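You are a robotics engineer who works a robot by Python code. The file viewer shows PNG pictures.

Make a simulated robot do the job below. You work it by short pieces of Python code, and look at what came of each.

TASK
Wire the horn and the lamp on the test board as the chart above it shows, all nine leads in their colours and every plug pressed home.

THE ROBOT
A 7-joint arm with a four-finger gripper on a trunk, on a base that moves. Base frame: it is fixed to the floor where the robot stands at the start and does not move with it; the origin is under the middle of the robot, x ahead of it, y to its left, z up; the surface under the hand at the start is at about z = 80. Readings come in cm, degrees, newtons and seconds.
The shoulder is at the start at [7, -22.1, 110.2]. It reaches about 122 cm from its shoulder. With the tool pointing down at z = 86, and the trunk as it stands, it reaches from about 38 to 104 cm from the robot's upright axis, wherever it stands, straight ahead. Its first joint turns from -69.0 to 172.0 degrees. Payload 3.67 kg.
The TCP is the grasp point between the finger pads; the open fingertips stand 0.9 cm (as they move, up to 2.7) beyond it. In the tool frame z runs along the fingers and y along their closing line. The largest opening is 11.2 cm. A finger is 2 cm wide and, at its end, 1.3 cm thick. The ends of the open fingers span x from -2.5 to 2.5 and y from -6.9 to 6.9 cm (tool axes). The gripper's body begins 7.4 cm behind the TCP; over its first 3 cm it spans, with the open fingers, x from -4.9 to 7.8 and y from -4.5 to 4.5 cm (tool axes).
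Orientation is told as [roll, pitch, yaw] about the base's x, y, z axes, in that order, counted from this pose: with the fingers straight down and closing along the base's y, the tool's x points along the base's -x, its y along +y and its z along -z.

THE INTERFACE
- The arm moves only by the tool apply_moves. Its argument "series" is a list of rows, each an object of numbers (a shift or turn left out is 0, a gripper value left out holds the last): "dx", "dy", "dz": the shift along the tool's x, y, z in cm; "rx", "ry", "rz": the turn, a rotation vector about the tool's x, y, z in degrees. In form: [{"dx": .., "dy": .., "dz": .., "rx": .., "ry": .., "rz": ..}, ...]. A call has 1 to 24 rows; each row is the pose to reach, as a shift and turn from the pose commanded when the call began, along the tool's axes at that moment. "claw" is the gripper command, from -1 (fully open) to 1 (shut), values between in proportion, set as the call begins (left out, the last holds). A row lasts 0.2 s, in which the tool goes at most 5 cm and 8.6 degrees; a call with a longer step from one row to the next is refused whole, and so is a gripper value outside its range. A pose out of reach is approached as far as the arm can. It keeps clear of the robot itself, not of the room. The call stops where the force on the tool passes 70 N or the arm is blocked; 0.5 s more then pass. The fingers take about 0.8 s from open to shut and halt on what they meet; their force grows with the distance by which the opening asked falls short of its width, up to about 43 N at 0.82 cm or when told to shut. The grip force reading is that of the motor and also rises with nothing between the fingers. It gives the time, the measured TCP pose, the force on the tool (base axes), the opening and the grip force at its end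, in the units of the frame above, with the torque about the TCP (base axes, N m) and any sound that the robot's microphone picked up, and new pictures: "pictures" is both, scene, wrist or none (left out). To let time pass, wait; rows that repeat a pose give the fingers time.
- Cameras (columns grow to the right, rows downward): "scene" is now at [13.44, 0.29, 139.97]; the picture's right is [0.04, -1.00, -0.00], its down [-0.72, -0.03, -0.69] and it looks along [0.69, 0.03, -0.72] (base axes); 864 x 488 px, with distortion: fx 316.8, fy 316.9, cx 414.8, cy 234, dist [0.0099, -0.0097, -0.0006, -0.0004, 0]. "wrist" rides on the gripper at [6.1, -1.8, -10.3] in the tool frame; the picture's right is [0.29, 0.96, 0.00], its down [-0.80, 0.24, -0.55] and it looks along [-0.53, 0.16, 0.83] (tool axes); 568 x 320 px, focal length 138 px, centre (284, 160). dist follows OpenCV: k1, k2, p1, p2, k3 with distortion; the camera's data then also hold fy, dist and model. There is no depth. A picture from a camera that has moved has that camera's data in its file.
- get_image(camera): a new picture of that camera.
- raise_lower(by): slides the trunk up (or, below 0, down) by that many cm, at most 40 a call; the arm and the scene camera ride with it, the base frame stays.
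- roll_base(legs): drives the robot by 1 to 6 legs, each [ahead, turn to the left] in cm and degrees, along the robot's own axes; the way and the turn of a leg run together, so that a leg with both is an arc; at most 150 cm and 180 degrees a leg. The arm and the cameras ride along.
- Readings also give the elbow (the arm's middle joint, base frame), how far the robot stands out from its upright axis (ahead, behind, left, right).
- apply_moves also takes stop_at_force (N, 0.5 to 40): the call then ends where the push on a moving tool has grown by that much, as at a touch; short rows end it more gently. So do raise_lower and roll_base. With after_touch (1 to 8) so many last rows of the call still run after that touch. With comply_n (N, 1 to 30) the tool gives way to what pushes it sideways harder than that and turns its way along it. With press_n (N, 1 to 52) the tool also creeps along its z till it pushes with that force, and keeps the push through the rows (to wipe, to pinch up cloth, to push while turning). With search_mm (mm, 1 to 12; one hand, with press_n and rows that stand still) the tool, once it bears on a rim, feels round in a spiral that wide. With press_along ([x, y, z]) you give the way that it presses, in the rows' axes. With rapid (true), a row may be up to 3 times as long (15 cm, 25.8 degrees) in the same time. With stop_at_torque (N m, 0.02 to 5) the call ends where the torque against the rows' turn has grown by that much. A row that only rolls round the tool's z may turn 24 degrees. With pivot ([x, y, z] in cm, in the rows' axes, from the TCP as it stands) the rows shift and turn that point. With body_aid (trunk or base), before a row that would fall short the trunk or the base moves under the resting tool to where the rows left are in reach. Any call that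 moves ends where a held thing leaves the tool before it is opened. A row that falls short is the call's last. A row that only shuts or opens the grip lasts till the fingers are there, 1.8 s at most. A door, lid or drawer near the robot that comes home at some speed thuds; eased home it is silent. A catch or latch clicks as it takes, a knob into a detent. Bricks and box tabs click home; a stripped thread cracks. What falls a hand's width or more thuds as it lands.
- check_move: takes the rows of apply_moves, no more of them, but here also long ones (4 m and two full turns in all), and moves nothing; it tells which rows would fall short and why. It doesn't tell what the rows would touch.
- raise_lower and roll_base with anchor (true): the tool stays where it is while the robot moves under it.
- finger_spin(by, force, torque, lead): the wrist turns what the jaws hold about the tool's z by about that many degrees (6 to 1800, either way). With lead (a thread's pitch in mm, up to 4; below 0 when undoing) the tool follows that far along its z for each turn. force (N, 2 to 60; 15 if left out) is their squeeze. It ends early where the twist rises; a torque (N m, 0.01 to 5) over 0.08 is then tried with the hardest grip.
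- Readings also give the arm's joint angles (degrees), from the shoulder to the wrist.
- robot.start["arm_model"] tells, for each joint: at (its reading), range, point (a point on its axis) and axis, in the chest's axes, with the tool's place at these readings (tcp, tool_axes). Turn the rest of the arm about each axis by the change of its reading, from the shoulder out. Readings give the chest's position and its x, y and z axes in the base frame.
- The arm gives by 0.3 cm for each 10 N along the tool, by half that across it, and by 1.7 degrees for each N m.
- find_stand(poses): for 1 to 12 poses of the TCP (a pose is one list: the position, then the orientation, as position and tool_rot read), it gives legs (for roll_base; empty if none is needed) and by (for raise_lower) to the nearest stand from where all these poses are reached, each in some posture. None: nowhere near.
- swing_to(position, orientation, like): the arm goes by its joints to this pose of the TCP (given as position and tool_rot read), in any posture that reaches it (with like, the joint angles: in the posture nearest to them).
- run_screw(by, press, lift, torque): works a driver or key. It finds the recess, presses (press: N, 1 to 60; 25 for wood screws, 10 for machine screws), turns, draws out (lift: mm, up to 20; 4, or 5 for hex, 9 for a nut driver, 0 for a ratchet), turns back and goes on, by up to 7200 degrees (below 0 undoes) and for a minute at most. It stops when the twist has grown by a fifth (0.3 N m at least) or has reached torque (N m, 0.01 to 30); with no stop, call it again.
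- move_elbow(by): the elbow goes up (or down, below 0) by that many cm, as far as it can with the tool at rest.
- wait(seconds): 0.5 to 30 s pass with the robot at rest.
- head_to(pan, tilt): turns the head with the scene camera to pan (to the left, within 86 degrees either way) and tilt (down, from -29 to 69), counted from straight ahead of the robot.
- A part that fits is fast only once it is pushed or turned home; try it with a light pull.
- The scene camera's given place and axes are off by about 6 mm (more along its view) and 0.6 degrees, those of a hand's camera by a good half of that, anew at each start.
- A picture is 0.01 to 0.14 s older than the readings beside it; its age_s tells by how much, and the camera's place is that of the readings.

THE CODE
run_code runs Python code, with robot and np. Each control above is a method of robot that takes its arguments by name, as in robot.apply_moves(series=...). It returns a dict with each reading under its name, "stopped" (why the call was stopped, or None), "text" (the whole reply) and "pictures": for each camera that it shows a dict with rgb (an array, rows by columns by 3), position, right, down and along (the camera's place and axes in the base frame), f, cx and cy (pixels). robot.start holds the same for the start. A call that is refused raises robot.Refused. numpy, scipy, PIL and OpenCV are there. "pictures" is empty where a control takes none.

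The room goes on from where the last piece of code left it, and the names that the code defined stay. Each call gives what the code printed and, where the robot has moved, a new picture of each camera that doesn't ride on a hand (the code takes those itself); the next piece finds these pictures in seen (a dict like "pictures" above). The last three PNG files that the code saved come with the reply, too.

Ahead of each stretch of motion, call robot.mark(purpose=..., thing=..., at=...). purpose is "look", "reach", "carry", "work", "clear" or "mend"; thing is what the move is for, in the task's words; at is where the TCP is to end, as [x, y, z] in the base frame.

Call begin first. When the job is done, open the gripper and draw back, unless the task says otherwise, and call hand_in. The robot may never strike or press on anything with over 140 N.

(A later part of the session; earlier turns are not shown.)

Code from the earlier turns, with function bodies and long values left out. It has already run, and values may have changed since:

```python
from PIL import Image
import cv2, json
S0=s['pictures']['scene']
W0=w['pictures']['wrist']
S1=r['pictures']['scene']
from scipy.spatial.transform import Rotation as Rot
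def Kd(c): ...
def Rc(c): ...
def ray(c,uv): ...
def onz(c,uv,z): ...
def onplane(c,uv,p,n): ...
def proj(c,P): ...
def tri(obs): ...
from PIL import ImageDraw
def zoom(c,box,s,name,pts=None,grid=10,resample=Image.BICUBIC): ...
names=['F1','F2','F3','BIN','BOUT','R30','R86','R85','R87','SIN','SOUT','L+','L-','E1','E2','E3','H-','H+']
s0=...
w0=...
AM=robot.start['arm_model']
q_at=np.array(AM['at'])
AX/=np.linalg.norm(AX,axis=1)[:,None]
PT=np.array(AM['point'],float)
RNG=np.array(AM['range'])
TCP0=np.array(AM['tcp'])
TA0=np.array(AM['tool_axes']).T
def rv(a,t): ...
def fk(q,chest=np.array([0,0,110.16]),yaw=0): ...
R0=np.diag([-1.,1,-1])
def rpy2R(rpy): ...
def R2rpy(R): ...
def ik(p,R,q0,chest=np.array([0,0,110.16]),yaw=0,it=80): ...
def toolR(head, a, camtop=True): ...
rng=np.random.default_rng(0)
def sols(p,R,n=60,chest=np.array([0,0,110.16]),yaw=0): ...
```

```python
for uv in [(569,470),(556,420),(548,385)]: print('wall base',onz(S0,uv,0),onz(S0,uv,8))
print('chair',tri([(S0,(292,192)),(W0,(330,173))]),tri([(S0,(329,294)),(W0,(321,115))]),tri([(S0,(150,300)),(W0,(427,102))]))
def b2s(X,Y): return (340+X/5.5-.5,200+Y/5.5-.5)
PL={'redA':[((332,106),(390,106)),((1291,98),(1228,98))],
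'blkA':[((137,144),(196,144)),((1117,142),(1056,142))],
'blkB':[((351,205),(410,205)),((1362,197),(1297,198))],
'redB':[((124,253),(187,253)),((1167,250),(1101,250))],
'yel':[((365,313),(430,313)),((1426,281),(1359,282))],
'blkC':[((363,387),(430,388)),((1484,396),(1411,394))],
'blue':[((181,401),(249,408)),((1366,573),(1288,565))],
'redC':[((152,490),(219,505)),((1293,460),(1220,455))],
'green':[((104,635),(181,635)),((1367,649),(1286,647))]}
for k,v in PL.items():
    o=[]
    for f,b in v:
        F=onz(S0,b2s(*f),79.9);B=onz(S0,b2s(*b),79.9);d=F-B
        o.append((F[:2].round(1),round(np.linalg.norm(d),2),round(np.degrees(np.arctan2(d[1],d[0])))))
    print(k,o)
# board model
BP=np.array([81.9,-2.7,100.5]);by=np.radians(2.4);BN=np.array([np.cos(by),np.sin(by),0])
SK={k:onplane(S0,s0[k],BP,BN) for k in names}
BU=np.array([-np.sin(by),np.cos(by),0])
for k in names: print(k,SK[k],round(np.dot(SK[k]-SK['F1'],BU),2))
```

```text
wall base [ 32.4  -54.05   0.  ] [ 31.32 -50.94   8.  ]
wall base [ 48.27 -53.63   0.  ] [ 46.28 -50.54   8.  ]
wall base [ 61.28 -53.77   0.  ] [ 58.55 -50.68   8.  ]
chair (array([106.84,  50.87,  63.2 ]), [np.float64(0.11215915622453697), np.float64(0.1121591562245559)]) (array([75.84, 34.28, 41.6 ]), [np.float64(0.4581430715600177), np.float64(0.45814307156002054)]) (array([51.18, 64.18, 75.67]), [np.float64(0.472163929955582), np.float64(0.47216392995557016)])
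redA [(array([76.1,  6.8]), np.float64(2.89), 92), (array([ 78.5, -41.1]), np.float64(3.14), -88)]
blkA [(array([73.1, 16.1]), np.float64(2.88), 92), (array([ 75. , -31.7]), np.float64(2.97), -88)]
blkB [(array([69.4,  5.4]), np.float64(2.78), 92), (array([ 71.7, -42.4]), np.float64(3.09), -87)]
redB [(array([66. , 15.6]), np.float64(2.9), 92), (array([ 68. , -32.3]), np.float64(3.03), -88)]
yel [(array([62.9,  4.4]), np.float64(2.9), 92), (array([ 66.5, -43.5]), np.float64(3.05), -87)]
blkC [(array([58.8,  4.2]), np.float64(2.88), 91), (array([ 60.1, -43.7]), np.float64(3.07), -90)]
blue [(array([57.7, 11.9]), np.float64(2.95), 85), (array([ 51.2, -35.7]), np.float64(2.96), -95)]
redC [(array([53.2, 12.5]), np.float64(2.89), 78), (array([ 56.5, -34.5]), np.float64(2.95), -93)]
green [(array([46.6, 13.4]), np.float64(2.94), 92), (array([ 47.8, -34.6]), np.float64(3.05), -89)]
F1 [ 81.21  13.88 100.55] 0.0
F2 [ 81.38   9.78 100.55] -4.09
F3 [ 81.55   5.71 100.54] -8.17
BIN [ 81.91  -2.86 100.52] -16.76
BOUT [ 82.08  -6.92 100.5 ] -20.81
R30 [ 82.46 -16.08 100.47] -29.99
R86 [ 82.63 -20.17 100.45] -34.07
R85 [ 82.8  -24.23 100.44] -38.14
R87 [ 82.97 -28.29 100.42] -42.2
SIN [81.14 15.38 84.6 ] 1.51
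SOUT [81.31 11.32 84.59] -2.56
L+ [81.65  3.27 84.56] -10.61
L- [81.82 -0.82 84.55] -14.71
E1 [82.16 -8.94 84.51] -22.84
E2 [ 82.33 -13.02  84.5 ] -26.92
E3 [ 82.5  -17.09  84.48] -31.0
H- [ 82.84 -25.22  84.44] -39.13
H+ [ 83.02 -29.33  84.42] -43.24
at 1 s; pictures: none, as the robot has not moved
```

```python
import itertools
ZT=79.3
def boxpts(x,y,z): return np.array(list(itertools.product(x,y,z)),float)
def grip_pts(w=3.0):
    return np.vstack([boxpts([-2.5,2.5],[-w/2-1.3,w/2+1.3],[2.7]),boxpts([-2.8,2.8],[-w/2-2.4,w/2+2.4],[-2.5]),
      boxpts([-4.9,4.9],[-4.5,4.5],[-7.4,-14.5]),boxpts([8.3],[-4,.5],[-8,-13.5])])
COMP=[(np.array([79.8,1.3,92.]),3.2),(np.array([81.,-27.3,92.5]),3.6),(np.array([81.,-22.2,109.]),2.6),(np.array([81.,-4.9,109.]),2.2),(np.array([80.5,13.4,92.5]),1.7)]
def clr_pts(P,r=0):
    P=np.atleast_2d(P)
    t=(P[:,2]-ZT-r).min()
    db=-(P-BP)@BN-r
    db=np.where(P[:,1]>20+r,np.hypot(np.maximum(db,0),P[:,1]-20-r),db)
    db=np.where(P[:,1]<-35-r,np.hypot(np.maximum(db,0),-35-r-P[:,1]),db)
    b=db.min()
    for c,rr in COMP: b=min(b,(np.linalg.norm(P-c,axis=1)-rr-r).min())
    return np.array([t,b,(P[:,1]+53-r).min()])
def clr_q(q,chest=np.array([0,0,110.16]),yaw=0,w=3.):
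    p,R,pts,_=fk(q,chest,yaw)
    g=clr_pts(grip_pts(w)@R.T+p)
    a=np.minimum(clr_pts(np.linspace(pts[5],pts[3],6),6.),clr_pts(np.linspace(pts[3],pts[1],6),7.5))
    return g,a
def sim_swing(q0,q1,n=11,w=3.,chest=np.array([0,0,110.16]),yaw=0):
    for t in np.linspace(0,1,n):
        q=np.array(q0)*(1-t)+np.array(q1)*t; p,R,pts,_=fk(q,chest,yaw); g,a=clr_q(q,chest,yaw,w)
        print(round(t,2),p.round(1),R[:,2].round(2),'grip',g.round(1),'arm',a.round(1))
CORNER=np.array([-2.5,0,2.7])
A_LEAN=68
R=toolR(70,A_LEAN)
pc=np.array([76.2,4.7,ZT+.1])
for off in [np.array([0,0,0]),np.array([-4,-3,7.])]:
    p=pc-R@CORNER+off
    for qs in ([124,2,13,109,-95,56,-162],[124,1,12,109,86,-57,18]):
        q,ok=ik(p,R,qs); print(p,q.round(0),ok,clr_q(q))
for qs in ([124,2,13,109,-95,56,-162],[124,1,12,109,86,-57,18]):
    q,ok=ik(p,R,qs); sim_swing(q_at,q,w=11.2); print()
```

```text
[75.66  3.23 82.73] [ 122.    7.   13.  108.  -78.   49. -168.] True (array([ 0.1 ,  1.83, 40.33]), array([ 5.73,  7.16, 17.57]))
[75.66  3.23 82.73] [123.   6.  12. 108. 103. -51.  13.] True (array([ 0.1 ,  1.83, 40.33]), array([ 5.73,  7.16, 18.58]))
[71.66  0.23 89.73] [ 132.   10.   11.  116.  -79.   49. -166.] True (array([ 7.1 ,  1.39, 37.33]), array([12.73,  9.52, 14.9 ]))
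[71.66  0.23 89.73] [132.   9.  10. 116. 101. -51.  14.] True (array([ 7.1 ,  1.39, 37.33]), array([12.73,  9.52, 15.99]))
0.0 [ 63.5   4.  128.8] [ 0. -0. -1.] grip [46.8 13.1 49. ] arm [23.4 12.2 23.4]
0.1 [ 69.5   1.6 123.8] [ 0.15  0.   -0.99] grip [41.1  7.4 46.1] arm [23.4  9.6 23.4]
0.2 [ 74.6  -0.5 119.1] [ 0.29  0.02 -0.96] grip [35.4  0.3 43.7] arm [23.4  7.6 23. ]
0.3 [ 78.8  -2.1 114.7] [ 0.41  0.05 -0.91] grip [29.9 -4.7 41. ] arm [23.4  6.1 22. ]
0.4 [ 81.9  -3.1 110.3] [ 0.5   0.12 -0.86] grip [24.9 -7.3 40.1] arm [23.4  5.3 21. ]
0.5 [ 83.7  -3.3 106.1] [ 0.57  0.21 -0.79] grip [20.3 -9.2 39.2] arm [23.4  5.  20. ]
0.6 [ 84.1  -3.  102. ] [ 0.6   0.33 -0.73] grip [15.7 -8.3 38.9] arm [23.4  5.3 18.9]
0.7 [83.  -2.2 98.2] [ 0.58  0.47 -0.66] grip [12.  -4.8 38.8] arm [23.4  5.7 17.9]
0.8 [80.5 -1.2 94.7] [ 0.53  0.62 -0.58] grip [ 9.2 -4.8 39.1] arm [22.3  5.7 16.9]
0.9 [76.6 -0.3 91.8] [ 0.44  0.75 -0.49] grip [ 7.5 -2.4 37.7] arm [17.4  7.6 15.9]
1.0 [71.7  0.2 89.7] [ 0.32  0.87 -0.37] grip [ 7.1 -2.1 37.3] arm [12.7  9.5 14.9]

0.0 [ 63.5   4.  128.8] [ 0. -0. -1.] grip [46.8 13.1 49. ] arm [23.4 12.2 23.4]
0.1 [ 63.    5.3 124.1] [-0.14  0.17 -0.98] grip [40.7 11.3 49.8] arm [23.4  9.6 23.4]
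0.2 [ 62.7   6.6 120.1] [-0.25  0.33 -0.91] grip [35.6  9.7 50. ] arm [23.4  7.6 23.2]
0.3 [ 62.8   7.7 116.8] [-0.32  0.49 -0.81] grip [31.5  8.4 49. ] arm [23.4  6.1 22.3]
0.4 [ 63.4   8.6 113.8] [-0.33  0.64 -0.69] grip [28.1  7.3 48. ] arm [23.4  5.3 21.4]
0.5 [ 64.5   8.9 110.8] [-0.3   0.76 -0.58] grip [25.1  6.6 47. ] arm [23.4  5.  20.5]
0.6 [ 66.1   8.6 107.6] [-0.22  0.85 -0.47] grip [22.2  4.5 45.9] arm [23.4  5.3 19.6]
0.7 [ 67.8   7.7 104. ] [-0.1   0.91 -0.39] grip [19.2  3.8 44.7] arm [23.4  5.6 18.7]
0.8 [69.6  6.  99.9] [ 0.04  0.94 -0.35] grip [15.7  3.7 43.4] arm [22.3  5.7 17.8]
0.9 [71.   3.5 95.1] [ 0.18  0.92 -0.34] grip [11.7 -0.  40.7] arm [17.3  7.7 16.9]
1.0 [71.7  0.2 89.7] [ 0.32  0.87 -0.37] grip [ 7.1 -2.1 37.3] arm [12.7  9.5 16. ]
at 1 s; pictures: none, as the robot has not moved
```

```python
def swing_min(q0,q1,n=25,w=3.,chest=np.array([0,0,110.16]),yaw=0):
    m=np.ones(3)*99
    for t in np.linspace(0,1,n):
        g,a=clr_q(np.array(q0)*(1-t)+np.array(q1)*t,chest,yaw,w); m=np.minimum(m,np.minimum(g,a))
    return m
R=toolR(70,68)
for x in (62,58,54,50):
  for y in (-2,-8):
    for z in (92,98):
        p=np.array([x,y,z]); q,ok=ik(p,R,[132,0,5,116,-79,49,-160])
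        print(p,q.round(0),ok,swing_min(q_at,q,w=11.2).round(1),fk(q)[2][3].round(0))
```

```text
[62 -2 92] [ 139.    4.    3.  130.  -74.   61. -172.] False [ 8.3 -5.1 20.4] [ 44. -25. 147.]
[62 -2 98] [ 146.    7.    5.  131.  -78.   55. -166.] True [14.3 -4.2 17.2] [ 39. -28. 151.]
[62 -8 92] [ 140.   11.   -1.  130.  -82.   59. -171.] True [ 8.5 -5.9 13.7] [ 43. -32. 147.]
[62 -8 98] [ 147.   11.   -1.  131.  -85.   57. -164.] True [14.5 -5.4 13.7] [ 38. -32. 151.]
[58 -2 92] [ 140.   -8.   -3.  135.  -69.   73. -172.] False [ 7.4 -4.2 23.4] [ 43. -15. 147.]
[58 -2 98] [ 148.    8.    5.  136.  -75.   56. -170.] True [13.7 -2.3 16.8] [ 38. -29. 152.]
[58 -8 92] [ 140.   -2.   -9.  135.  -77.   74. -172.] False [ 7.3 -5.2 19.7] [ 43. -21. 147.]
[58 -8 98] [ 149.   11.   -2.  136.  -84.   57. -168.] True [13.9 -3.5 13.1] [ 36. -32. 152.]
[54 -2 92] [ 140.  -18.   -7.  140.  -66.   84. -172.] True [ 6.1 -3.1 23.4] [ 42.  -7. 146.]
[54 -2 98] [ 150.    1.    2.  141.  -72.   63. -172.] False [12.8 -1.1 22.3] [ 36. -23. 153.]
[54 -8 92] [ 137.  -17.  -17.  140.  -73.   91. -172.] False [ 5.4 -4.6 19.7] [ 44.  -8. 144.]
[54 -8 98] [ 150.   11.   -3.  141.  -82.   58. -172.] False [13.1 -1.7 13. ] [ 35. -32. 153.]
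[50 -2 92] [ 140.  -23.   -9.  144.  -64.   92. -172.] False [ 5.1 -2.3 23.4] [ 41.  -2. 144.]
[50 -2 98] [ 151.   -9.   -2.  144.  -70.   75. -172.] False [12.9 -1.1 23.4] [ 35. -14. 153.]
[50 -8 92] [ 134.  -23.  -21.  144.  -71.   99. -172.] False [ 3.6 -3.8 19.4] [ 44.  -3. 142.]
[50 -8 98] [ 150.   -4.  -10.  144.  -79.   75. -172.] False [12.5 -2.2 19.5] [ 36. -20. 153.]
at 1 s; pictures: none, as the robot has not moved
```

```python
RNG_true=RNG.copy()
def ik_sw(p,R,q0,chest=np.array([0,0,110.16]),yaw=0,sw=0.,lim=False,it=100):
    # IK with the elbow swivel fixed (sw deg, + = elbow to the right of the vertical plane)
    q=np.array(q0,float)
    def swv(pts):
        S,E,W=pts[1],pts[3],pts[5]; u=(W-S)/np.linalg.norm(W-S); r=np.cross(u,[0,0,1.]); r/=np.linalg.norm(r); up=np.cross(r,u)
        return np.degrees(np.arctan2((E-S)@r,(E-S)@up))
    for _ in range(it):
        P,Rq,pts,axs=fk(q,chest,yaw); s=swv(pts)
        e=np.r_[p-P,20*Rot.from_matrix(R@Rq.T).as_rotvec(),20*np.radians(sw-s)]
        if np.linalg.norm(e)<.02: return q,True
        js=np.zeros(7)
        for i in range(4):
            qq=q.copy(); qq[i]+=.1; js[i]=(swv(fk(qq,chest,yaw)[2])-s)/.1
        J=np.vstack([np.cross(axs,P-pts).T,20*axs.T,20*js])
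        dq=np.degrees(J.T@np.linalg.solve(J@J.T+1*np.eye(7),e)); m=np.abs(dq).max()
        if m>15: dq*=15/m
        q=q+dq
    return q,False
def insR(roll,a=68,head=2.4):
    h=np.array([np.cos(np.radians(head)),np.sin(np.radians(head)),0])
    return rv(h,np.radians(roll))@toolR(head,a)
for cz in (110,90):
    ch=np.array([0,0,cz]); print('trunk',cz)
    for nm,pc,h,q0 in [('L',(76,4.7),70,0),('L',(73,14),80,0),('L',(66,13),92,0),('L',(58.5,2),92,0),('L',(53,10),80,0),('L',(46.5,11),92,0),
                       ('R',(77,-30),-65,1),('R',(68,-30),-88,1),('R',(60,-41),-90,1),('R',(52,-33),-95,1),('R',(48,-32),-90,1),('R',(52,-18),-120,1)]:
        R=toolR(h,68); p=np.r_[pc,ZT]-R@CORNER
        q,ok=ik_sw(p,R,[[120,0,10,110,-90,60,-170],[120,0,0,110,100,80,170]][q0],ch); print(nm,pc,h,q.round(0),ok,fk(q,ch)[2][3].round(0))
    for k in ('SIN','L-','E3','H+','F1','BIN','R87'):
        R=insR(0); p=SK[k]-BN*2.1-[0,0,.5]-R@CORNER
        q,ok=ik_sw(p,R,[130,0,0,120,10,60,175],ch); print(k,q.round(0),ok,fk(q,ch)[2][3].round(0))
```

```text
trunk 110
L (76, 4.7) 70 [ 124.   -5.    3.  108.  -71.   62. -164.] True [ 52. -18. 136.]
L (73, 14) 80 [ 124.  -11.    7.  105.  -75.   62. -161.] True [ 51. -12. 135.]
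L (66, 13) 92 [ 125.  -10.    7.  109.  -86.   66. -164.] True [ 51. -13. 136.]
L (58.5, 2) 92 [ 127.   -2.    1.  121.  -92.   68. -174.] True [ 51. -20. 138.]
L (53, 10) 80 [ 129.  -11.    9.  132.  -65.   70. -184.] True [ 49. -12. 139.]
L (46.5, 11) 92 [ 129.  -12.   10.  134.  -74.   70. -186.] True [ 49. -11. 139.]
R (77, -30) -65 [125.  -9.   6. 108.  83.  65. 163.] True [ 51. -13. 136.]
R (68, -30) -88 [125. -11.   8. 108. 107.  72. 164.] True [ 51. -12. 136.]
R (60, -41) -90 [127.  -3.   2. 120.  96.  69. 173.] True [ 51. -19. 138.]
R (52, -33) -95 [128. -11.   8. 126. 109.  68. 179.] True [ 49. -12. 139.]
R (48, -32) -90 [129. -13.  10. 133. 105.  67. 185.] True [ 48. -10. 139.]
R (52, -18) -120 [127. -18.  13. 110. 145.  80. 171.] True [ 48.  -5. 136.]
SIN [135. -27.  25. 110.  40.  53. 167.] True [ 41.   3. 140.]
L- [134. -16.  15. 120.  22.  57. 175.] True [ 45.  -7. 142.]
E3 [133.  -3.   3. 124.   2.  59. 180.] True [ 48. -19. 143.]
H+ [133.   7.  -6. 123. -12.  59. 182.] True [ 47. -29. 142.]
F1 [150. -19.  30. 113.  47.  43. 156.] True [ 34.  -3. 151.]
BIN [151. -10.  17. 123.  24.  43. 169.] True [ 35. -12. 153.]
R87 [151.   4.  -7. 126. -14.  44. 186.] True [ 35. -26. 154.]
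trunk 90
L (76, 4.7) 70 [ 144.   -3.    5.  112.  -80.   58. -146.] True [ 40. -19. 130.]
L (73, 14) 80 [ 143.   -8.   10.  109.  -83.   59. -144.] True [ 41. -14. 129.]
L (66, 13) 92 [ 145.   -7.   10.  113.  -93.   66. -146.] True [ 39. -15. 130.]
L (58.5, 2) 92 [ 150.   -1.    2.  126.  -99.   70. -154.] True [ 36. -21. 133.]
L (53, 10) 80 [ 156.   -6.   13.  137.  -74.   62. -162.] True [ 32. -16. 136.]
L (46.5, 11) 92 [ 157.   -6.   14.  139.  -84.   65. -162.] True [ 31. -16. 136.]
R (77, -30) -65 [144.  -7.   9. 112.  91.  64. 146.] True [ 40. -16. 130.]
R (68, -30) -88 [145.  -8.  11. 112. 111.  77. 148.] True [ 40. -14. 130.]
R (60, -41) -90 [150.  -2.   3. 125. 103.  72. 154.] True [ 36. -20. 133.]
R (52, -33) -95 [153.  -6.  12. 131. 115.  76. 159.] True [ 34. -16. 134.]
R (48, -32) -90 [156.  -7.  15. 138. 112.  74. 163.] True [ 31. -15. 136.]
R (52, -18) -120 [147. -13.  19. 114. 146.  93. 162.] True [ 37.  -9. 130.]
SIN [153. -18.  32. 112.  52.  41. 150.] True [ 32.  -4. 132.]
L- [155. -10.  20. 122.  29.  39. 164.] True [ 32. -12. 135.]
E3 [155.  -2.   4. 126.   3.  39. 178.] True [ 32. -20. 136.]
H+ [155.   4.  -8. 125. -17.  39. 189.] True [ 32. -26. 135.]
F1 [164. -11.  33. 108.  71.  32. 126.] True [ 24. -10. 138.]
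BIN [168.  -4.  19. 118.  44.  24. 145.] True [ 21. -17. 140.]
R87 [169.   2.  -8. 120. -28.  21. 202.] True [ 21. -24. 140.]
at 1 s; pictures: none, as the robot has not moved
```

```python
ch=np.array([0,0,110.16])
PLUG_T=CORNER+toolR(0,68).T@np.array([2.1,0,.5])   # plug's front face in the tool frame
print(PLUG_T)
for k in ('SIN','L-','E3','F1'):
  for roll in (-30,-20,20,30):
    R=insR(roll); p=SK[k]-R@PLUG_T
    q,ok=ik_sw(p,R,[130,0,0,120,10,60,175],ch); print(k,roll,q.round(0),ok,fk(q,ch)[2][3].round(0),clr_q(q,ch,w=1.2))
R=toolR(70,68)
pre=pc-R@CORNER+np.array([-5,-3,8.])
qpre,ok=ik_sw(pre,R,[132,0,5,116,-79,49,-160],ch); print(pre,qpre,ok,clr_q(qpre,ch,w=11.2),clr_q(qpre,ch,w=3))
best=[]
for t in (.4,.5,.6,.7):
  for d1 in (-10,0,10):
    for j4 in (125,135,141):
      for t6 in (t-.2,t,t+.2):
        qm=q_at*(1-t)+qpre*t; qm[0]+=d1; qm[3]=j4; qm[5]=q_at[5]*(1-t6)+qpre[5]*t6
        m=np.minimum(swing_min(q_at,qm,12,11.2,ch),swing_min(qm,qpre,12,3,ch))
        best.append((round(m[1],1),round(m[0],1),qm.round(0),fk(qm,ch)[0].round(0)))
best.sort(key=lambda b:-b[0])
for b in best[:15]: print(b)
```

```text
[-1.25  0.    4.46]
SIN -30 [133. -32.  26. 105.  57.  58. 129.] True [ 41.   6. 138.] (array([ 3.92,  0.23, 64.5 ]), array([ 8.95, 17.01, 23.37]))
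SIN -20 [134. -30.  26. 106.  53.  56. 141.] True [ 41.   5. 139.] (array([ 4.18,  0.23, 64.  ]), array([ 9.76, 16.61, 23.37]))
SIN 20 [134. -25.  22. 112.  27.  54. 194.] True [ 43.   1. 140.] (array([ 4.18,  0.23, 59.14]), array([ 9.76, 15.49, 23.37]))
SIN 30 [133. -24.  21. 113.  20.  57. 206.] True [ 44.   0. 140.] (array([ 3.92,  0.23, 57.45]), array([ 8.94, 14.72, 23.37]))
L- -30 [133. -21.  18. 117.  40.  61. 140.] True [ 45.  -3. 140.] (array([ 3.86,  0.23, 48.29]), array([ 8.89, 13.43, 23.37]))
L- -20 [133. -19.  17. 118.  34.  59. 151.] True [ 45.  -4. 141.] (array([ 4.13,  0.23, 47.78]), array([ 9.71, 13.33, 23.37]))
L- 20 [133. -13.  12. 121.   8.  60. 200.] True [ 47.  -9. 142.] (array([ 4.13,  0.22, 42.93]), array([ 9.71, 14.07, 23.37]))
L- 30 [131. -12.  11. 122.   2.  62. 212.] True [ 47. -10. 141.] (array([ 3.86,  0.23, 41.25]), array([ 8.88, 14.49, 23.37]))
E3 -30 [131.  -8.   7. 123.  21.  64. 145.] True [ 48. -14. 141.] (array([ 3.8 ,  0.23, 32.02]), array([ 8.82, 16.64, 23.37]))
E3 -20 [132.  -6.   6. 123.  15.  61. 156.] True [ 48. -16. 142.] (array([ 4.06,  0.23, 31.52]), array([ 9.64, 16.78, 23.37]))
E3 20 [132.  -0.   0. 124. -11.  62. 203.] True [ 48. -22. 142.] (array([ 4.06,  0.23, 26.66]), array([ 9.64, 13.68, 23.37]))
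E3 30 [131.   1.  -1. 123. -16.  64. 214.] True [ 49. -23. 141.] (array([ 3.79,  0.23, 24.97]), array([ 8.81, 13.19, 22.11]))
F1 -30 [148. -23.  33. 109.  63.  52. 117.] True [ 34.   0. 149.] (array([19.87,  0.24, 62.99]), array([23.37, 18.21, 23.37]))
F1 -20 [149. -22.  32. 110.  59.  48. 129.] True [ 34.  -1. 149.] (array([20.13,  0.23, 62.5 ]), array([23.37, 18.2 , 23.37]))
F1 20 [150. -17.  27. 116.  30.  43. 186.] True [ 34.  -5. 151.] (array([20.13,  0.23, 57.64]), array([23.37, 18.2 , 23.37]))
F1 30 [149. -17.  26. 117.  22.  45. 201.] True [ 35.  -6. 151.] (array([19.87,  0.23, 55.95]), array([23.37, 18.2 , 23.37]))
Traceback (most recent call last):
  File "code10", line 10, in <module>
    pre=pc-R@CORNER+np.array([-5,-3,8.])
        ~~^~~~~~~~~
ValueError: operands could not be broadcast together with shapes (2,) (3,)
at 1 s; pictures: none, as the robot has not moved
```

```python
pc=np.array([76.2,4.7,ZT+.1])
R=toolR(70,68)
pre=pc-R@CORNER+np.array([-6,-3,9.])
qpre,ok=ik_sw(pre,R,[132,0,5,116,-79,49,-160],ch); print(pre,qpre,ok,clr_q(qpre,ch,w=11.2),clr_q(qpre,ch,w=3))
best=[]
for t in (.4,.5,.6,.7):
  for d1 in (-10,0,10):
    for j4 in (125,135,141):
      for t6 in (t-.2,t,t+.2):
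        qm=q_at*(1-t)+qpre*t; qm[0]+=d1; qm[3]=j4; qm[5]=q_at[5]*(1-t6)+qpre[5]*t6
        m=np.minimum(swing_min(q_at,qm,12,11.2,ch),swing_min(qm,qpre,12,3,ch))
        best.append((round(m[1],1),round(m[0],1),qm.round(0),fk(qm,ch)[0].round(0)))
best.sort(key=lambda b:-b[0])
for b in best[:15]: print(b)
```

```text
[69.66  0.23 91.73] [ 136.07   -2.16    2.29  119.71  -74.01   62.46 -163.05] True (array([ 9.1 , -0.51, 37.33]), array([14.73, 11.88, 23.37])) (array([ 9.1 ,  3.33, 37.33]), array([14.73, 11.88, 23.37]))
(np.float64(3.3), np.float64(-2.9), array([144.,  -1.,  19., 141., -34., -48., -46.]), array([ 35., -19.,  86.]))
(np.float64(3.3), np.float64(-2.2), array([144.,  -1.,  19., 141., -34., -20., -46.]), array([ 40., -11.,  82.]))
(np.float64(3.3), np.float64(-1.2), array([144.,  -1.,  19., 141., -34.,   7., -46.]), array([47., -3., 82.]))
(np.float64(3.3), np.float64(-3.6), array([141.,  -1.,  16., 135., -41., -34., -66.]), array([ 44., -17.,  81.]))
(np.float64(3.3), np.float64(-4.3), array([141.,  -1.,  16., 141., -41., -34., -66.]), array([ 37., -18.,  81.]))
(np.float64(3.3), np.float64(-3.7), array([141.,  -1.,  16., 141., -41.,  -6., -66.]), array([ 43., -10.,  79.]))
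(np.float64(3.3), np.float64(-3.4), array([141.,  -1.,  16., 141., -41.,  21., -66.]), array([49., -2., 82.]))
(np.float64(3.3), np.float64(0.7), array([151.,  -1.,  16., 141., -41., -34., -66.]), array([ 42., -18.,  87.]))
(np.float64(3.3), np.float64(2.6), array([151.,  -1.,  16., 141., -41.,  -6., -66.]), array([ 48., -10.,  86.]))
(np.float64(3.3), np.float64(3.7), array([151.,  -1.,  16., 141., -41.,  21., -66.]), array([53., -2., 89.]))
(np.float64(3.3), np.float64(9.1), array([161.,  -1.,  16., 141., -41.,  21., -66.]), array([56., -2., 98.]))
(np.float64(3.3), np.float64(-6.0), array([138.,  -1.,  14., 135., -48., -20., -85.]), array([ 46., -15.,  77.]))
(np.float64(3.3), np.float64(-6.5), array([138.,  -1.,  14., 141., -48., -20., -85.]), array([ 39., -17.,  78.]))
(np.float64(3.3), np.float64(-6.4), array([138.,  -1.,  14., 141., -48.,   7., -85.]), array([45., -8., 77.]))
(np.float64(3.3), np.float64(-0.4), array([148.,  -1.,  14., 141., -48., -20., -85.]), array([ 44., -17.,  84.]))
at 1 s; pictures: none, as the robot has not moved
```

```python
best=[]
for j1 in (152,158,164):
  for j4 in (132,137,141):
    for j5 in (-75,-60):
      for j6 in (45,60):
        for j7 in (-160,-135,-110):
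          qm=np.array([j1,-1,4,j4,j5,j6,j7.__float__()])
          m=swing_min(q_at,qm,14,11.2,ch); p,Rm,_,_=fk(qm,ch)
          best.append((round(m[1],1),round(m[0],1),qm.round(0),p.round(0),Rm[:,2].round(2),round(np.degrees(Rot.from_matrix(Rm.T@R).magnitude()))))
best.sort(key=lambda b:-b[0])
for b in best[:30]: print(b)
```

```text
(np.float64(1.6), np.float64(19.8), array([ 164.,   -1.,    4.,  141.,  -60.,   45., -135.]), array([ 59.,  -5., 105.]), array([ 0.56,  0.66, -0.51]), 37)
(np.float64(1.5), np.float64(21.5), array([ 164.,   -1.,    4.,  141.,  -60.,   45., -160.]), array([ 59.,  -5., 105.]), array([ 0.56,  0.66, -0.51]), 21)
(np.float64(1.4), np.float64(18.6), array([ 164.,   -1.,    4.,  141.,  -60.,   45., -110.]), array([ 59.,  -5., 105.]), array([ 0.56,  0.66, -0.51]), 59)
(np.float64(1.1), np.float64(19.1), array([ 164.,   -1.,    4.,  141.,  -75.,   45., -135.]), array([ 56.,  -3., 104.]), array([ 0.39,  0.71, -0.58]), 27)
(np.float64(1.0), np.float64(20.0), array([ 164.,   -1.,    4.,  141.,  -75.,   45., -160.]), array([ 56.,  -3., 104.]), array([ 0.39,  0.71, -0.58]), 16)
(np.float64(1.0), np.float64(17.4), array([ 164.,   -1.,    4.,  141.,  -75.,   45., -110.]), array([ 56.,  -3., 104.]), array([ 0.39,  0.71, -0.58]), 49)
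(np.float64(0.2), np.float64(23.3), array([ 164.,   -1.,    4.,  141.,  -60.,   60., -135.]), array([ 59.,  -2., 110.]), array([ 0.54,  0.79, -0.29]), 32)
(np.float64(0.1), np.float64(23.4), array([ 164.,   -1.,    4.,  137.,  -60.,   45., -160.]), array([ 63.,  -4., 108.]), array([ 0.59,  0.66, -0.47]), 21)
(np.float64(0.1), np.float64(22.6), array([ 164.,   -1.,    4.,  137.,  -60.,   45., -135.]), array([ 63.,  -4., 108.]), array([ 0.59,  0.66, -0.47]), 35)
(np.float64(0.1), np.float64(23.4), array([ 164.,   -1.,    4.,  141.,  -60.,   60., -160.]), array([ 59.,  -2., 110.]), array([ 0.54,  0.79, -0.29]), 15)
(np.float64(0.1), np.float64(22.7), array([ 164.,   -1.,    4.,  141.,  -60.,   60., -110.]), array([ 59.,  -2., 110.]), array([ 0.54,  0.79, -0.29]), 56)
(np.float64(0.0), np.float64(13.0), array([ 158.,   -1.,    4.,  141.,  -60.,   45., -110.]), array([ 58.,  -5., 100.]), array([ 0.5 ,  0.66, -0.57]), 64)
(np.float64(-0.0), np.float64(18.0), array([ 158.,   -1.,    4.,  141.,  -60.,   60., -135.]), array([ 58.,  -2., 105.]), array([ 0.51,  0.79, -0.34]), 36)
(np.float64(0.0), np.float64(21.3), array([ 164.,   -1.,    4.,  137.,  -60.,   45., -110.]), array([ 63.,  -4., 108.]), array([ 0.59,  0.66, -0.47]), 57)
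(np.float64(-0.1), np.float64(10.7), array([ 152.,   -1.,    4.,  137.,  -60.,   45., -135.]), array([61., -4., 96.]), array([ 0.48,  0.66, -0.58]), 42)
(np.float64(-0.1), np.float64(8.2), array([ 152.,   -1.,    4.,  141.,  -75.,   45., -135.]), array([53., -3., 94.]), array([ 0.27,  0.71, -0.65]), 36)
(np.float64(-0.1), np.float64(18.5), array([ 158.,   -1.,    4.,  137.,  -60.,   45., -160.]), array([ 62.,  -5., 102.]), array([ 0.54,  0.66, -0.53]), 21)
(np.float64(-0.2), np.float64(8.7), array([ 152.,   -1.,    4.,  141.,  -60.,   45., -135.]), array([57., -5., 94.]), array([ 0.44,  0.66, -0.62]), 45)
(np.float64(-0.2), np.float64(11.9), array([ 152.,   -1.,    4.,  141.,  -60.,   60., -110.]), array([58., -2., 99.]), array([ 0.47,  0.79, -0.4 ]), 65)
(np.float64(-0.2), np.float64(12.2), array([ 158.,   -1.,    4.,  141.,  -75.,   45., -110.]), array([55., -3., 99.]), array([ 0.33,  0.71, -0.62]), 54)
(np.float64(-0.2), np.float64(19.2), array([ 158.,   -1.,    4.,  141.,  -60.,   60., -160.]), array([ 58.,  -2., 105.]), array([ 0.51,  0.79, -0.34]), 15)
(np.float64(-0.2), np.float64(17.3), array([ 158.,   -1.,    4.,  141.,  -60.,   60., -110.]), array([ 58.,  -2., 105.]), array([ 0.51,  0.79, -0.34]), 60)
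(np.float64(-0.2), np.float64(21.8), array([ 164.,   -1.,    4.,  137.,  -75.,   45., -135.]), array([ 59.,  -3., 106.]), array([ 0.43,  0.72, -0.55]), 24)
(np.float64(-0.2), np.float64(22.4), array([ 164.,   -1.,    4.,  141.,  -75.,   60., -135.]), array([ 54.,  -0., 108.]), array([ 0.34,  0.86, -0.37]), 22)
(np.float64(-0.2), np.float64(21.3), array([ 164.,   -1.,    4.,  141.,  -75.,   60., -110.]), array([ 54.,  -0., 108.]), array([ 0.34,  0.86, -0.37]), 47)
(np.float64(-0.3), np.float64(10.3), array([ 152.,   -1.,    4.,  141.,  -60.,   45., -160.]), array([57., -5., 94.]), array([ 0.44,  0.66, -0.62]), 25)
(np.float64(-0.3), np.float64(14.3), array([ 158.,   -1.,    4.,  141.,  -60.,   45., -135.]), array([ 58.,  -5., 100.]), array([ 0.5 ,  0.66, -0.57]), 41)
(np.float64(-0.3), np.float64(19.9), array([ 164.,   -1.,    4.,  137.,  -75.,   45., -110.]), array([ 59.,  -3., 106.]), array([ 0.43,  0.72, -0.55]), 46)
(np.float64(-0.3), np.float64(23.4), array([ 164.,   -1.,    4.,  141.,  -75.,   60., -160.]), array([ 54.,  -0., 108.]), array([ 0.34,  0.86, -0.37]), 4)
(np.float64(-0.4), np.float64(15.8), array([ 158.,   -1.,    4.,  137.,  -75.,   45., -135.]), array([ 59.,  -3., 100.]), array([ 0.37,  0.72, -0.59]), 28)
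at 1 s; pictures: none, as the robot has not moved
```

```python
pre=pc-R@CORNER+np.array([-9,-4,12.])
qpre,ok=ik_sw(pre,R,[132,0,5,116,-79,49,-160],ch); print(pre,qpre,ok,clr_q(qpre,ch,w=3))
best=[]
for j1 in (160,165):
  for j4 in (120,126,132):
    for j5 in (-8,-35,-60):
      for j6 in (-25,-40):
        for j7 in (-10,-60):
          qm=np.array([j1,0,18,j4,j5,j6,float(j7)])
          m=swing_min(qm,qpre,14,3,ch); p,Rm,_,_=fk(qm,ch)
          best.append((round(m[1],1),round(m[0],1),qm.round(0),p.round(0),R2rpy(Rm).round(0),round(np.degrees(Rot.from_matrix(Rm.T@R0).magnitude()))))
best.sort(key=lambda b:-min(b[0],b[1]))
for b in best[:40]: print(b)
```

```text
[66.66 -0.77 94.73] [ 140.72   -1.4     1.75  124.47  -74.85   62.71 -163.09] True (array([12.09,  6.91, 36.33]), array([17.74, 13.68, 23.37]))
(np.float64(5.4), np.float64(9.0), array([160.,   0.,  18., 132., -60., -25., -10.]), array([ 59., -13.,  97.]), array([-20.,   7.,  79.]), 83)
(np.float64(5.4), np.float64(9.2), array([160.,   0.,  18., 132., -60., -25., -60.]), array([ 59., -13.,  97.]), array([ -8.,  20., 129.]), 132)
(np.float64(5.4), np.float64(8.0), array([160.,   0.,  18., 132., -60., -40., -60.]), array([ 57., -19.,  98.]), array([  5.,  28., 129.]), 130)
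(np.float64(5.3), np.float64(7.9), array([160.,   0.,  18., 132., -60., -40., -10.]), array([ 57., -19.,  98.]), array([-19.,  21.,  74.]), 82)
(np.float64(5.3), np.float64(10.7), array([165.,   0.,  18., 132., -60., -25., -10.]), array([ 60., -13., 102.]), array([-25.,   6.,  79.]), 84)
(np.float64(5.3), np.float64(11.0), array([165.,   0.,  18., 132., -60., -25., -60.]), array([ 60., -13., 102.]), array([-12.,  24., 128.]), 132)
(np.float64(5.3), np.float64(9.9), array([165.,   0.,  18., 132., -60., -40., -60.]), array([ 58., -19., 103.]), array([  1.,  31., 127.]), 129)
(np.float64(5.2), np.float64(9.7), array([165.,   0.,  18., 132., -60., -40., -10.]), array([ 58., -19., 103.]), array([-24.,  20.,  72.]), 82)
(np.float64(4.5), np.float64(9.0), array([160.,   0.,  18., 126., -60., -40., -10.]), array([ 63., -17., 102.]), array([-24.,  18.,  72.]), 81)
(np.float64(4.5), np.float64(9.6), array([160.,   0.,  18., 132., -35., -25., -10.]), array([ 56., -11.,  96.]), array([-11.,  -1.,  58.]), 59)
(np.float64(4.5), np.float64(8.2), array([160.,   0.,  18., 132., -35., -40., -10.]), array([ 52., -16.,  97.]), array([-9., 14., 55.]), 59)
(np.float64(4.5), np.float64(8.3), array([160.,   0.,  18., 132., -35., -40., -60.]), array([ 52., -15.,  97.]), array([  5.,  16., 107.]), 107)
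(np.float64(4.5), np.float64(11.2), array([165.,   0.,  18., 132., -35., -25., -10.]), array([ 57., -11., 100.]), array([-15.,  -3.,  58.]), 60)
(np.float64(4.5), np.float64(10.3), array([165.,   0.,  18., 132., -35., -40., -60.]), array([ 53., -15., 101.]), array([  0.,  17., 106.]), 107)
(np.float64(4.4), np.float64(9.6), array([160.,   0.,  18., 132., -35., -25., -60.]), array([ 56., -11.,  96.]), array([ -8.,   8., 107.]), 108)
(np.float64(4.4), np.float64(11.4), array([165.,   0.,  18., 132., -35., -25., -60.]), array([ 57., -11., 100.]), array([-13.,  10., 107.]), 109)
(np.float64(4.4), np.float64(10.1), array([165.,   0.,  18., 132., -35., -40., -10.]), array([ 53., -16., 101.]), array([-13.,  11.,  55.]), 58)
(np.float64(4.3), np.float64(9.3), array([160.,   0.,  18., 126., -60., -40., -60.]), array([ 63., -17., 102.]), array([ -1.,  30., 125.]), 128)
(np.float64(4.3), np.float64(11.7), array([165.,   0.,  18., 126., -60., -25., -60.]), array([ 66., -12., 106.]), array([-18.,  25., 125.]), 131)
(np.float64(4.3), np.float64(10.6), array([165.,   0.,  18., 126., -60., -40., -10.]), array([ 63., -17., 106.]), array([-29.,  16.,  70.]), 81)
(np.float64(4.2), np.float64(10.2), array([160.,   0.,  18., 126., -60., -25., -10.]), array([ 65., -12., 101.]), array([-26.,   5.,  78.]), 83)
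(np.float64(4.2), np.float64(10.4), array([160.,   0.,  18., 126., -60., -25., -60.]), array([ 65., -12., 101.]), array([-14.,  23., 126.]), 131)
(np.float64(4.2), np.float64(11.4), array([165.,   0.,  18., 126., -60., -25., -10.]), array([ 66., -12., 106.]), array([-31.,   4.,  78.]), 84)
(np.float64(4.2), np.float64(10.8), array([165.,   0.,  18., 126., -60., -40., -60.]), array([ 63., -17., 106.]), array([ -6.,  33., 123.]), 127)
(np.float64(4.0), np.float64(11.8), array([165.,   0.,  18., 132.,  -8., -25., -60.]), array([ 54.,  -8., 100.]), array([-8., -5., 84.]), 84)
(np.float64(3.9), np.float64(11.6), array([165.,   0.,  18., 132.,  -8., -25., -10.]), array([ 54.,  -8., 100.]), array([-1., -9., 34.]), 35)
(np.float64(3.9), np.float64(10.5), array([165.,   0.,  18., 132.,  -8., -40., -10.]), array([ 49., -10., 100.]), array([ 1.,  6., 34.]), 35)
(np.float64(3.9), np.float64(10.7), array([165.,   0.,  18., 132.,  -8., -40., -60.]), array([ 49., -10., 100.]), array([ 5.,  3., 84.]), 84)
(np.float64(3.8), np.float64(10.1), array([160.,   0.,  18., 132.,  -8., -25., -10.]), array([53., -8., 96.]), array([ 1., -5., 34.]), 34)
(np.float64(3.8), np.float64(10.0), array([160.,   0.,  18., 132.,  -8., -25., -60.]), array([53., -8., 96.]), array([-3., -4., 84.]), 84)
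(np.float64(3.8), np.float64(8.6), array([160.,   0.,  18., 132.,  -8., -40., -10.]), array([ 48., -10.,  96.]), array([ 4., 10., 35.]), 36)
(np.float64(3.8), np.float64(8.5), array([160.,   0.,  18., 132.,  -8., -40., -60.]), array([ 48., -10.,  96.]), array([10.,  3., 84.]), 85)
(np.float64(3.8), np.float64(11.0), array([165.,   0.,  18., 126., -35., -40., -10.]), array([ 59., -14., 104.]), array([-17.,   6.,  54.]), 57)
(np.float64(3.7), np.float64(9.5), array([160.,   0.,  18., 126., -35., -40., -10.]), array([ 58., -14.,  99.]), array([-13.,   9.,  54.]), 57)
(np.float64(3.7), np.float64(12.0), array([165.,   0.,  18., 126., -35., -25., -60.]), array([ 63., -10., 104.]), array([-19.,   9., 105.]), 108)
(np.float64(3.7), np.float64(11.2), array([165.,   0.,  18., 126., -35., -40., -60.]), array([ 59., -14., 104.]), array([ -6.,  17., 104.]), 106)
(np.float64(3.6), np.float64(9.7), array([160.,   0.,  18., 126., -35., -40., -60.]), array([ 58., -14.,  99.]), array([ -1.,  16., 105.]), 106)
(np.float64(3.6), np.float64(11.8), array([165.,   0.,  18., 126., -35., -25., -10.]), array([ 63., -10., 104.]), array([-19.,  -8.,  58.]), 60)
(np.float64(3.5), np.float64(12.0), array([165.,   0.,  18., 126.,  -8., -25., -10.]), array([ 60.,  -6., 104.]), array([ -3., -15.,  34.]), 37)
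(np.float64(3.5), np.float64(12.1), array([165.,   0.,  18., 126.,  -8., -25., -60.]), array([ 60.,  -6., 104.]), array([-13.,  -7.,  84.]), 85)
at 1 s; pictures: none, as the robot has not moved
```

```python
from scipy.interpolate import PchipInterpolator, CubicSpline
from scipy.spatial.transform import Slerp, RotationSpline
ST={'p':np.array(robot.start['position'],float),'R':rpy2R(robot.start['tool_rot']),'r':robot.start}
LOG=[]
def claw(w): return float(np.clip(1-2*w/11.2,-1,1))
def meas(r=None):
    r=r or ST['r']; return np.array(r['position'],float),rpy2R(r['tool_rot'])
def brief(r):
    print('t',r['time'],'pos',r['position'],'rot',r['tool_rot'],'F',r['contact_force'],'T',r['wrist_torque'],'w',r['gripper_width'],'gf',r['finger_force'],'\n  q',r['joint angles'],'elbow',r['elbow'],'chest',r['chest position'],'stopped:',r['stopped'])
    known=('time','position','tool_rot','contact_force','wrist_torque','gripper_width','finger_force','joint angles','elbow','trunk travel','robot x','stands out','chest','head pan')
    for l in r['text'].split('\n'):
        if not l.startswith(known): print('  >',l)
def path(wps,vs=4.0,vr=7.5,p0=None,Rs=None,ease=True):
    # smooth path through waypoints [(p,R),...] -> list of poses, one per row
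    P=[ST['p'] if p0 is None else p0]+[np.array(w[0],float) for w in wps]; Rr=[ST['R'] if Rs is None else Rs]+[w[1] for w in wps]
    d=[max(np.linalg.norm(P[i+1]-P[i])/vs,np.degrees(Rot.from_matrix(Rr[i].T@Rr[i+1]).magnitude())/vr,1e-3) for i in range(len(P)-1)]
    t=np.r_[0,np.cumsum(d)]
    fp=PchipInterpolator(t,np.array(P)); fr=Slerp(t,Rot.from_matrix(np.array(Rr)))
    T=np.linspace(0,t[-1],400); PP=fp(T); RR=fr(T)
    ds=np.maximum(np.linalg.norm(np.diff(PP,axis=0),axis=1)/vs,np.degrees((RR[:-1].inv()*RR[1:]).magnitude())/vr)+1e-9
    s=np.r_[0,np.cumsum(ds)]
    if ease and s[-1]>1.5:
        n=int(np.ceil(s[-1]+1.1)); w=np.ones(n); w[0]=.55; w[-1]=.35
        if n>3: w[-2]=.8; 
        while s[-1]/w.sum()>1.02: w=np.insert(w,1,1.)
    else: w=np.ones(max(1,int(np.ceil(s[-1]))))
    tt=np.interp(np.cumsum(w)/w.sum()*s[-1],s,T); tt=np.clip(tt,0,t[-1])
    return [(fp(x),fr(x).as_matrix()) for x in tt]
def rows_of(poses):
    out=[]
    for p,R in poses:
        d=ST['R'].T@(p-ST['p']); v=Rot.from_matrix(ST['R'].T@R).as_rotvec(degrees=True)
        out.append(dict(dx=float(d[0]),dy=float(d[1]),dz=float(d[2]),rx=float(v[0]),ry=float(v[1]),rz=float(v[2])))
    return out
def run(poses,w=None,sync=False,quiet=False,**kw):
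    r=None
    for i in range(0,len(poses),24):
        part=poses[i:i+24]; a=dict(kw)
        if w is not None: a['claw']=claw(w)
        r=robot.apply_moves(series=rows_of(part),**a); ST['r']=r; LOG.append(r)
        if r['stopped'] or sync: ST['p'],ST['R']=meas(r)
        else: ST['p'],ST['R']=part[-1]
        if r['stopped']: break
    if not quiet:
        brief(r); pm,Rm=meas(r); print('  err',(pm-poses[-1][0]).round(2),Rot.from_matrix(Rm@poses[-1][1].T).as_rotvec(degrees=True).round(2))
    return r
def chk(poses):
    if len(poses)>24: poses=[poses[int(i)] for i in np.linspace(0,len(poses)-1,24).round()]
    c=robot.check_move(series=rows_of(poses)); print(len(poses),'rows:',c['text']); return c
def chest(): return np.array(ST['r']['chest position'],float)
def qnow(): return np.array(ST['r']['joint angles'],float)
def swing(p,R,like):
    r=robot.swing_to(position=[float(x) for x in p],orientation=[float(x) for x in R2rpy(R)],like=[float(x) for x in like]); ST['r']=r; LOG.append(r)
    ST['p'],ST['R']=(np.array(p,float),R) if not r['stopped'] else meas(r)
    brief(r); return r
SHOTS=[]
def shot(cam):
    c=robot.get_image(camera=cam)['pictures'][cam]; c=dict(c); c['cam']=cam; c['pose']=meas(); c['w']=ST['r']['gripper_width']; SHOTS.append(c); return c
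W0=dict(W0); W0['pose']=meas(robot.start)
ps=path([([52,-9,102],rpy2R([0,0,70]))],vs=4.5,vr=8)
chk(ps)
robot.mark(purpose='reach',thing='red lead, left plug',at=[75.7,3.2,82.7])
r=run(ps,w=3.6)
S2=shot('scene'); W2=shot('wrist')
zoom(S2,(290,80,570,240),5,'a.png',grid=0); zoom(W2,(0,0,568,320),2.5,'b.png',grid=50)
```

```text
10 rows: every row is in reach
t 3.7 pos [51.9, -8.84, 102.06] rot [0.0, -0.1, 70.2] F [0.0, -0.6, 0.7] T [0.01, -0.05, -0.01] w 3.57 gf 0.0 
  q [157.2, 20.3, 32.4, 130.1, -40.2, -47.5, -14.7] elbow [28.78, -38.17, 154.51] chest [-0.05, 0.04, 110.17] stopped: None
  > joints allow a turn about the tool's z of: [230.0, -180.0]
  err [-0.1   0.16  0.06] [ 0.09 -0.03  0.2 ]
at 4 s; pictures: scene, a.png, b.png
```

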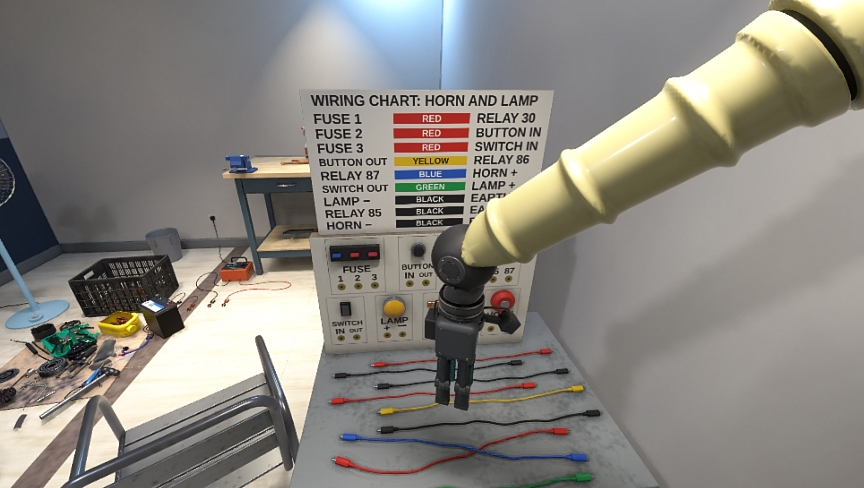

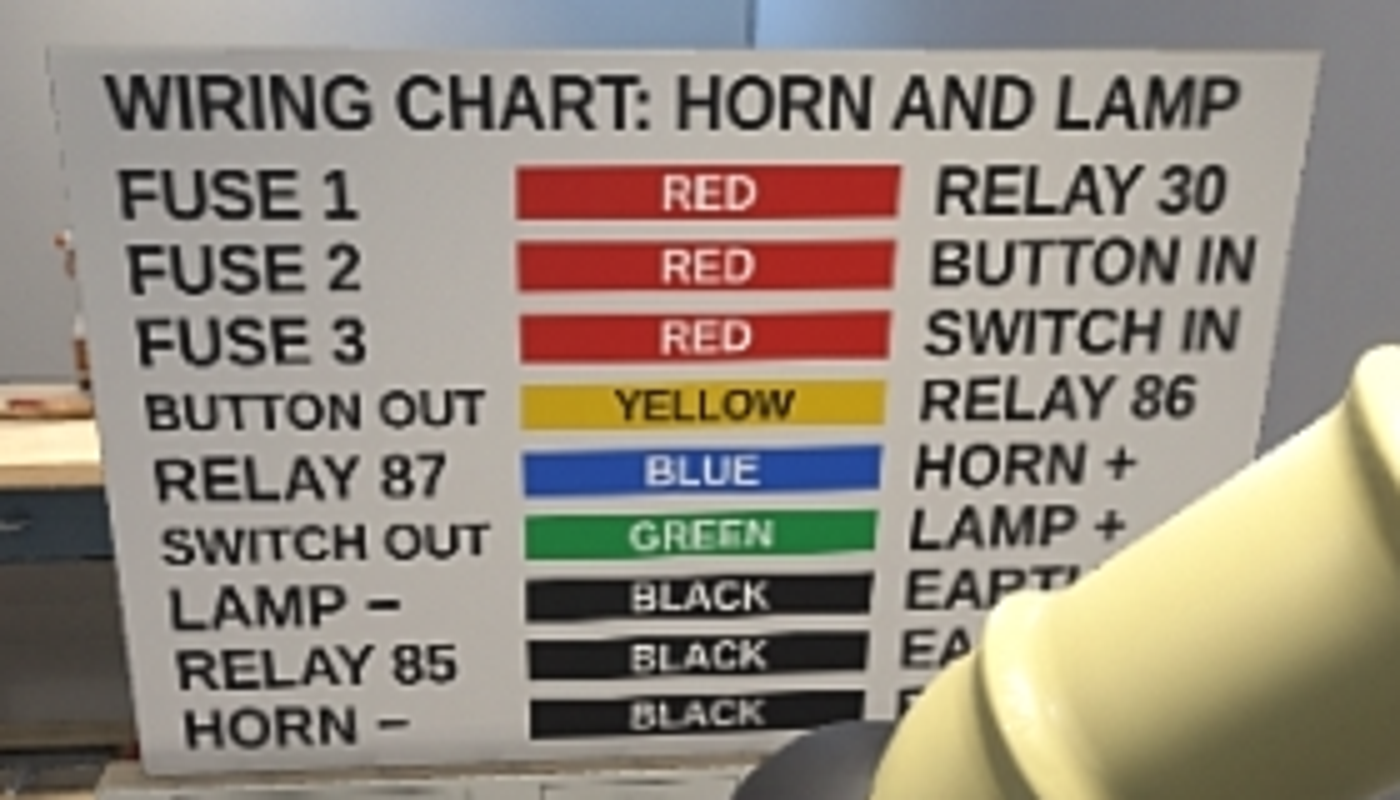

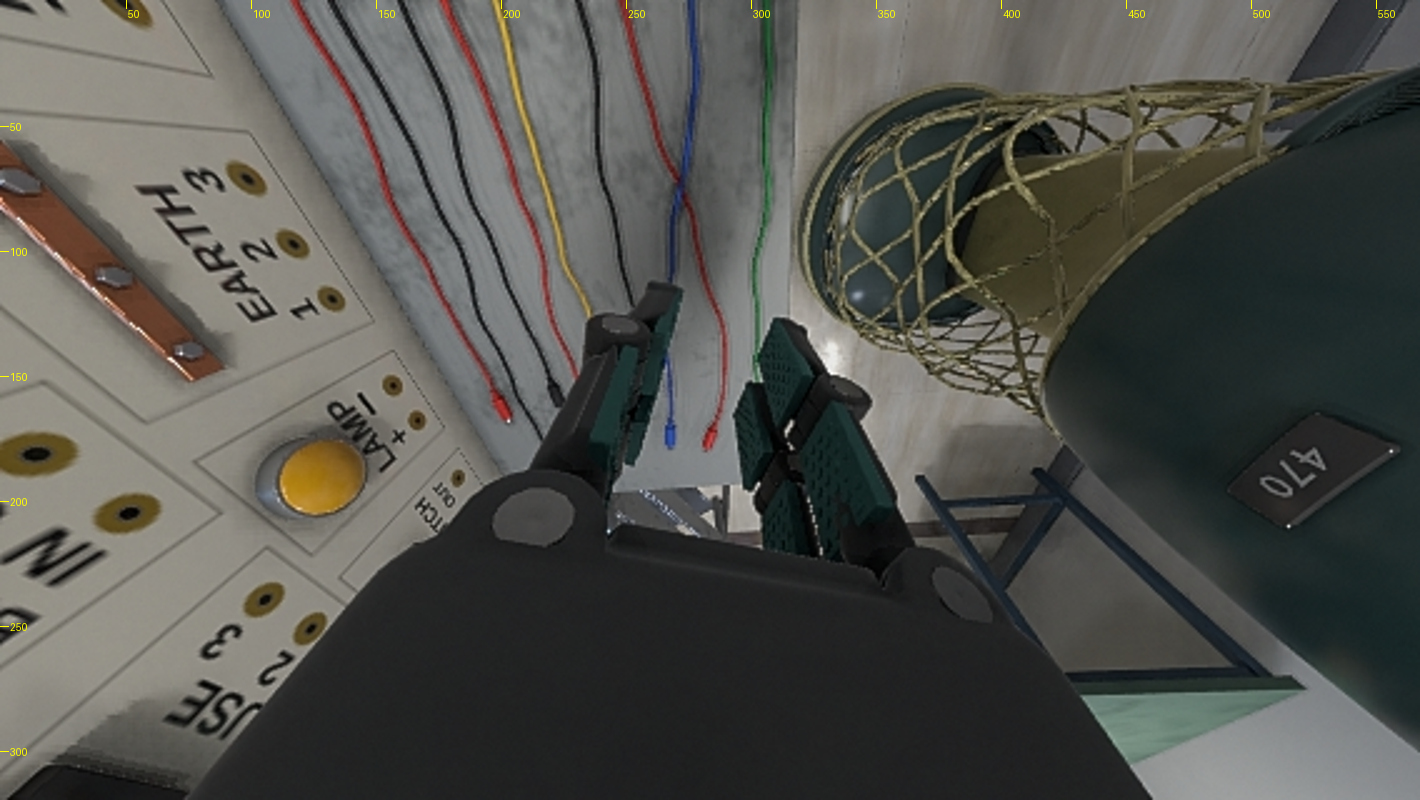

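```python
p,Rm=meas(); w=3.57
fing=np.vstack([boxpts([-2.5,-.5,.5,2.5],[-w/2,w/2],[2.7])])
body=np.vstack([boxpts([-4.9,4.9],[-4.5,4.5],[-7.4]),[[7.8,-1.8,-10.3],[0,0,0],[0,0,-22.2]]])
P=np.vstack([fing,body])@Rm.T+p
zoom(S2,(410,215,540,420),7,'a.png',pts=proj(S2,P))
zoom(W2,(220,100,370,240),9,'b.png',pts=proj(W2,fing@Rm.T+p))
zoom(W2,(0,50,220,270),6,'c.png',pts=proj(W2,np.array([SK[k] for k in ('E1','E2','E3','L+','L-','SOUT','BIN','BOUT','F2','F3')])))
```

```text
at 4 s; pictures: a.png, b.png, c.png
```

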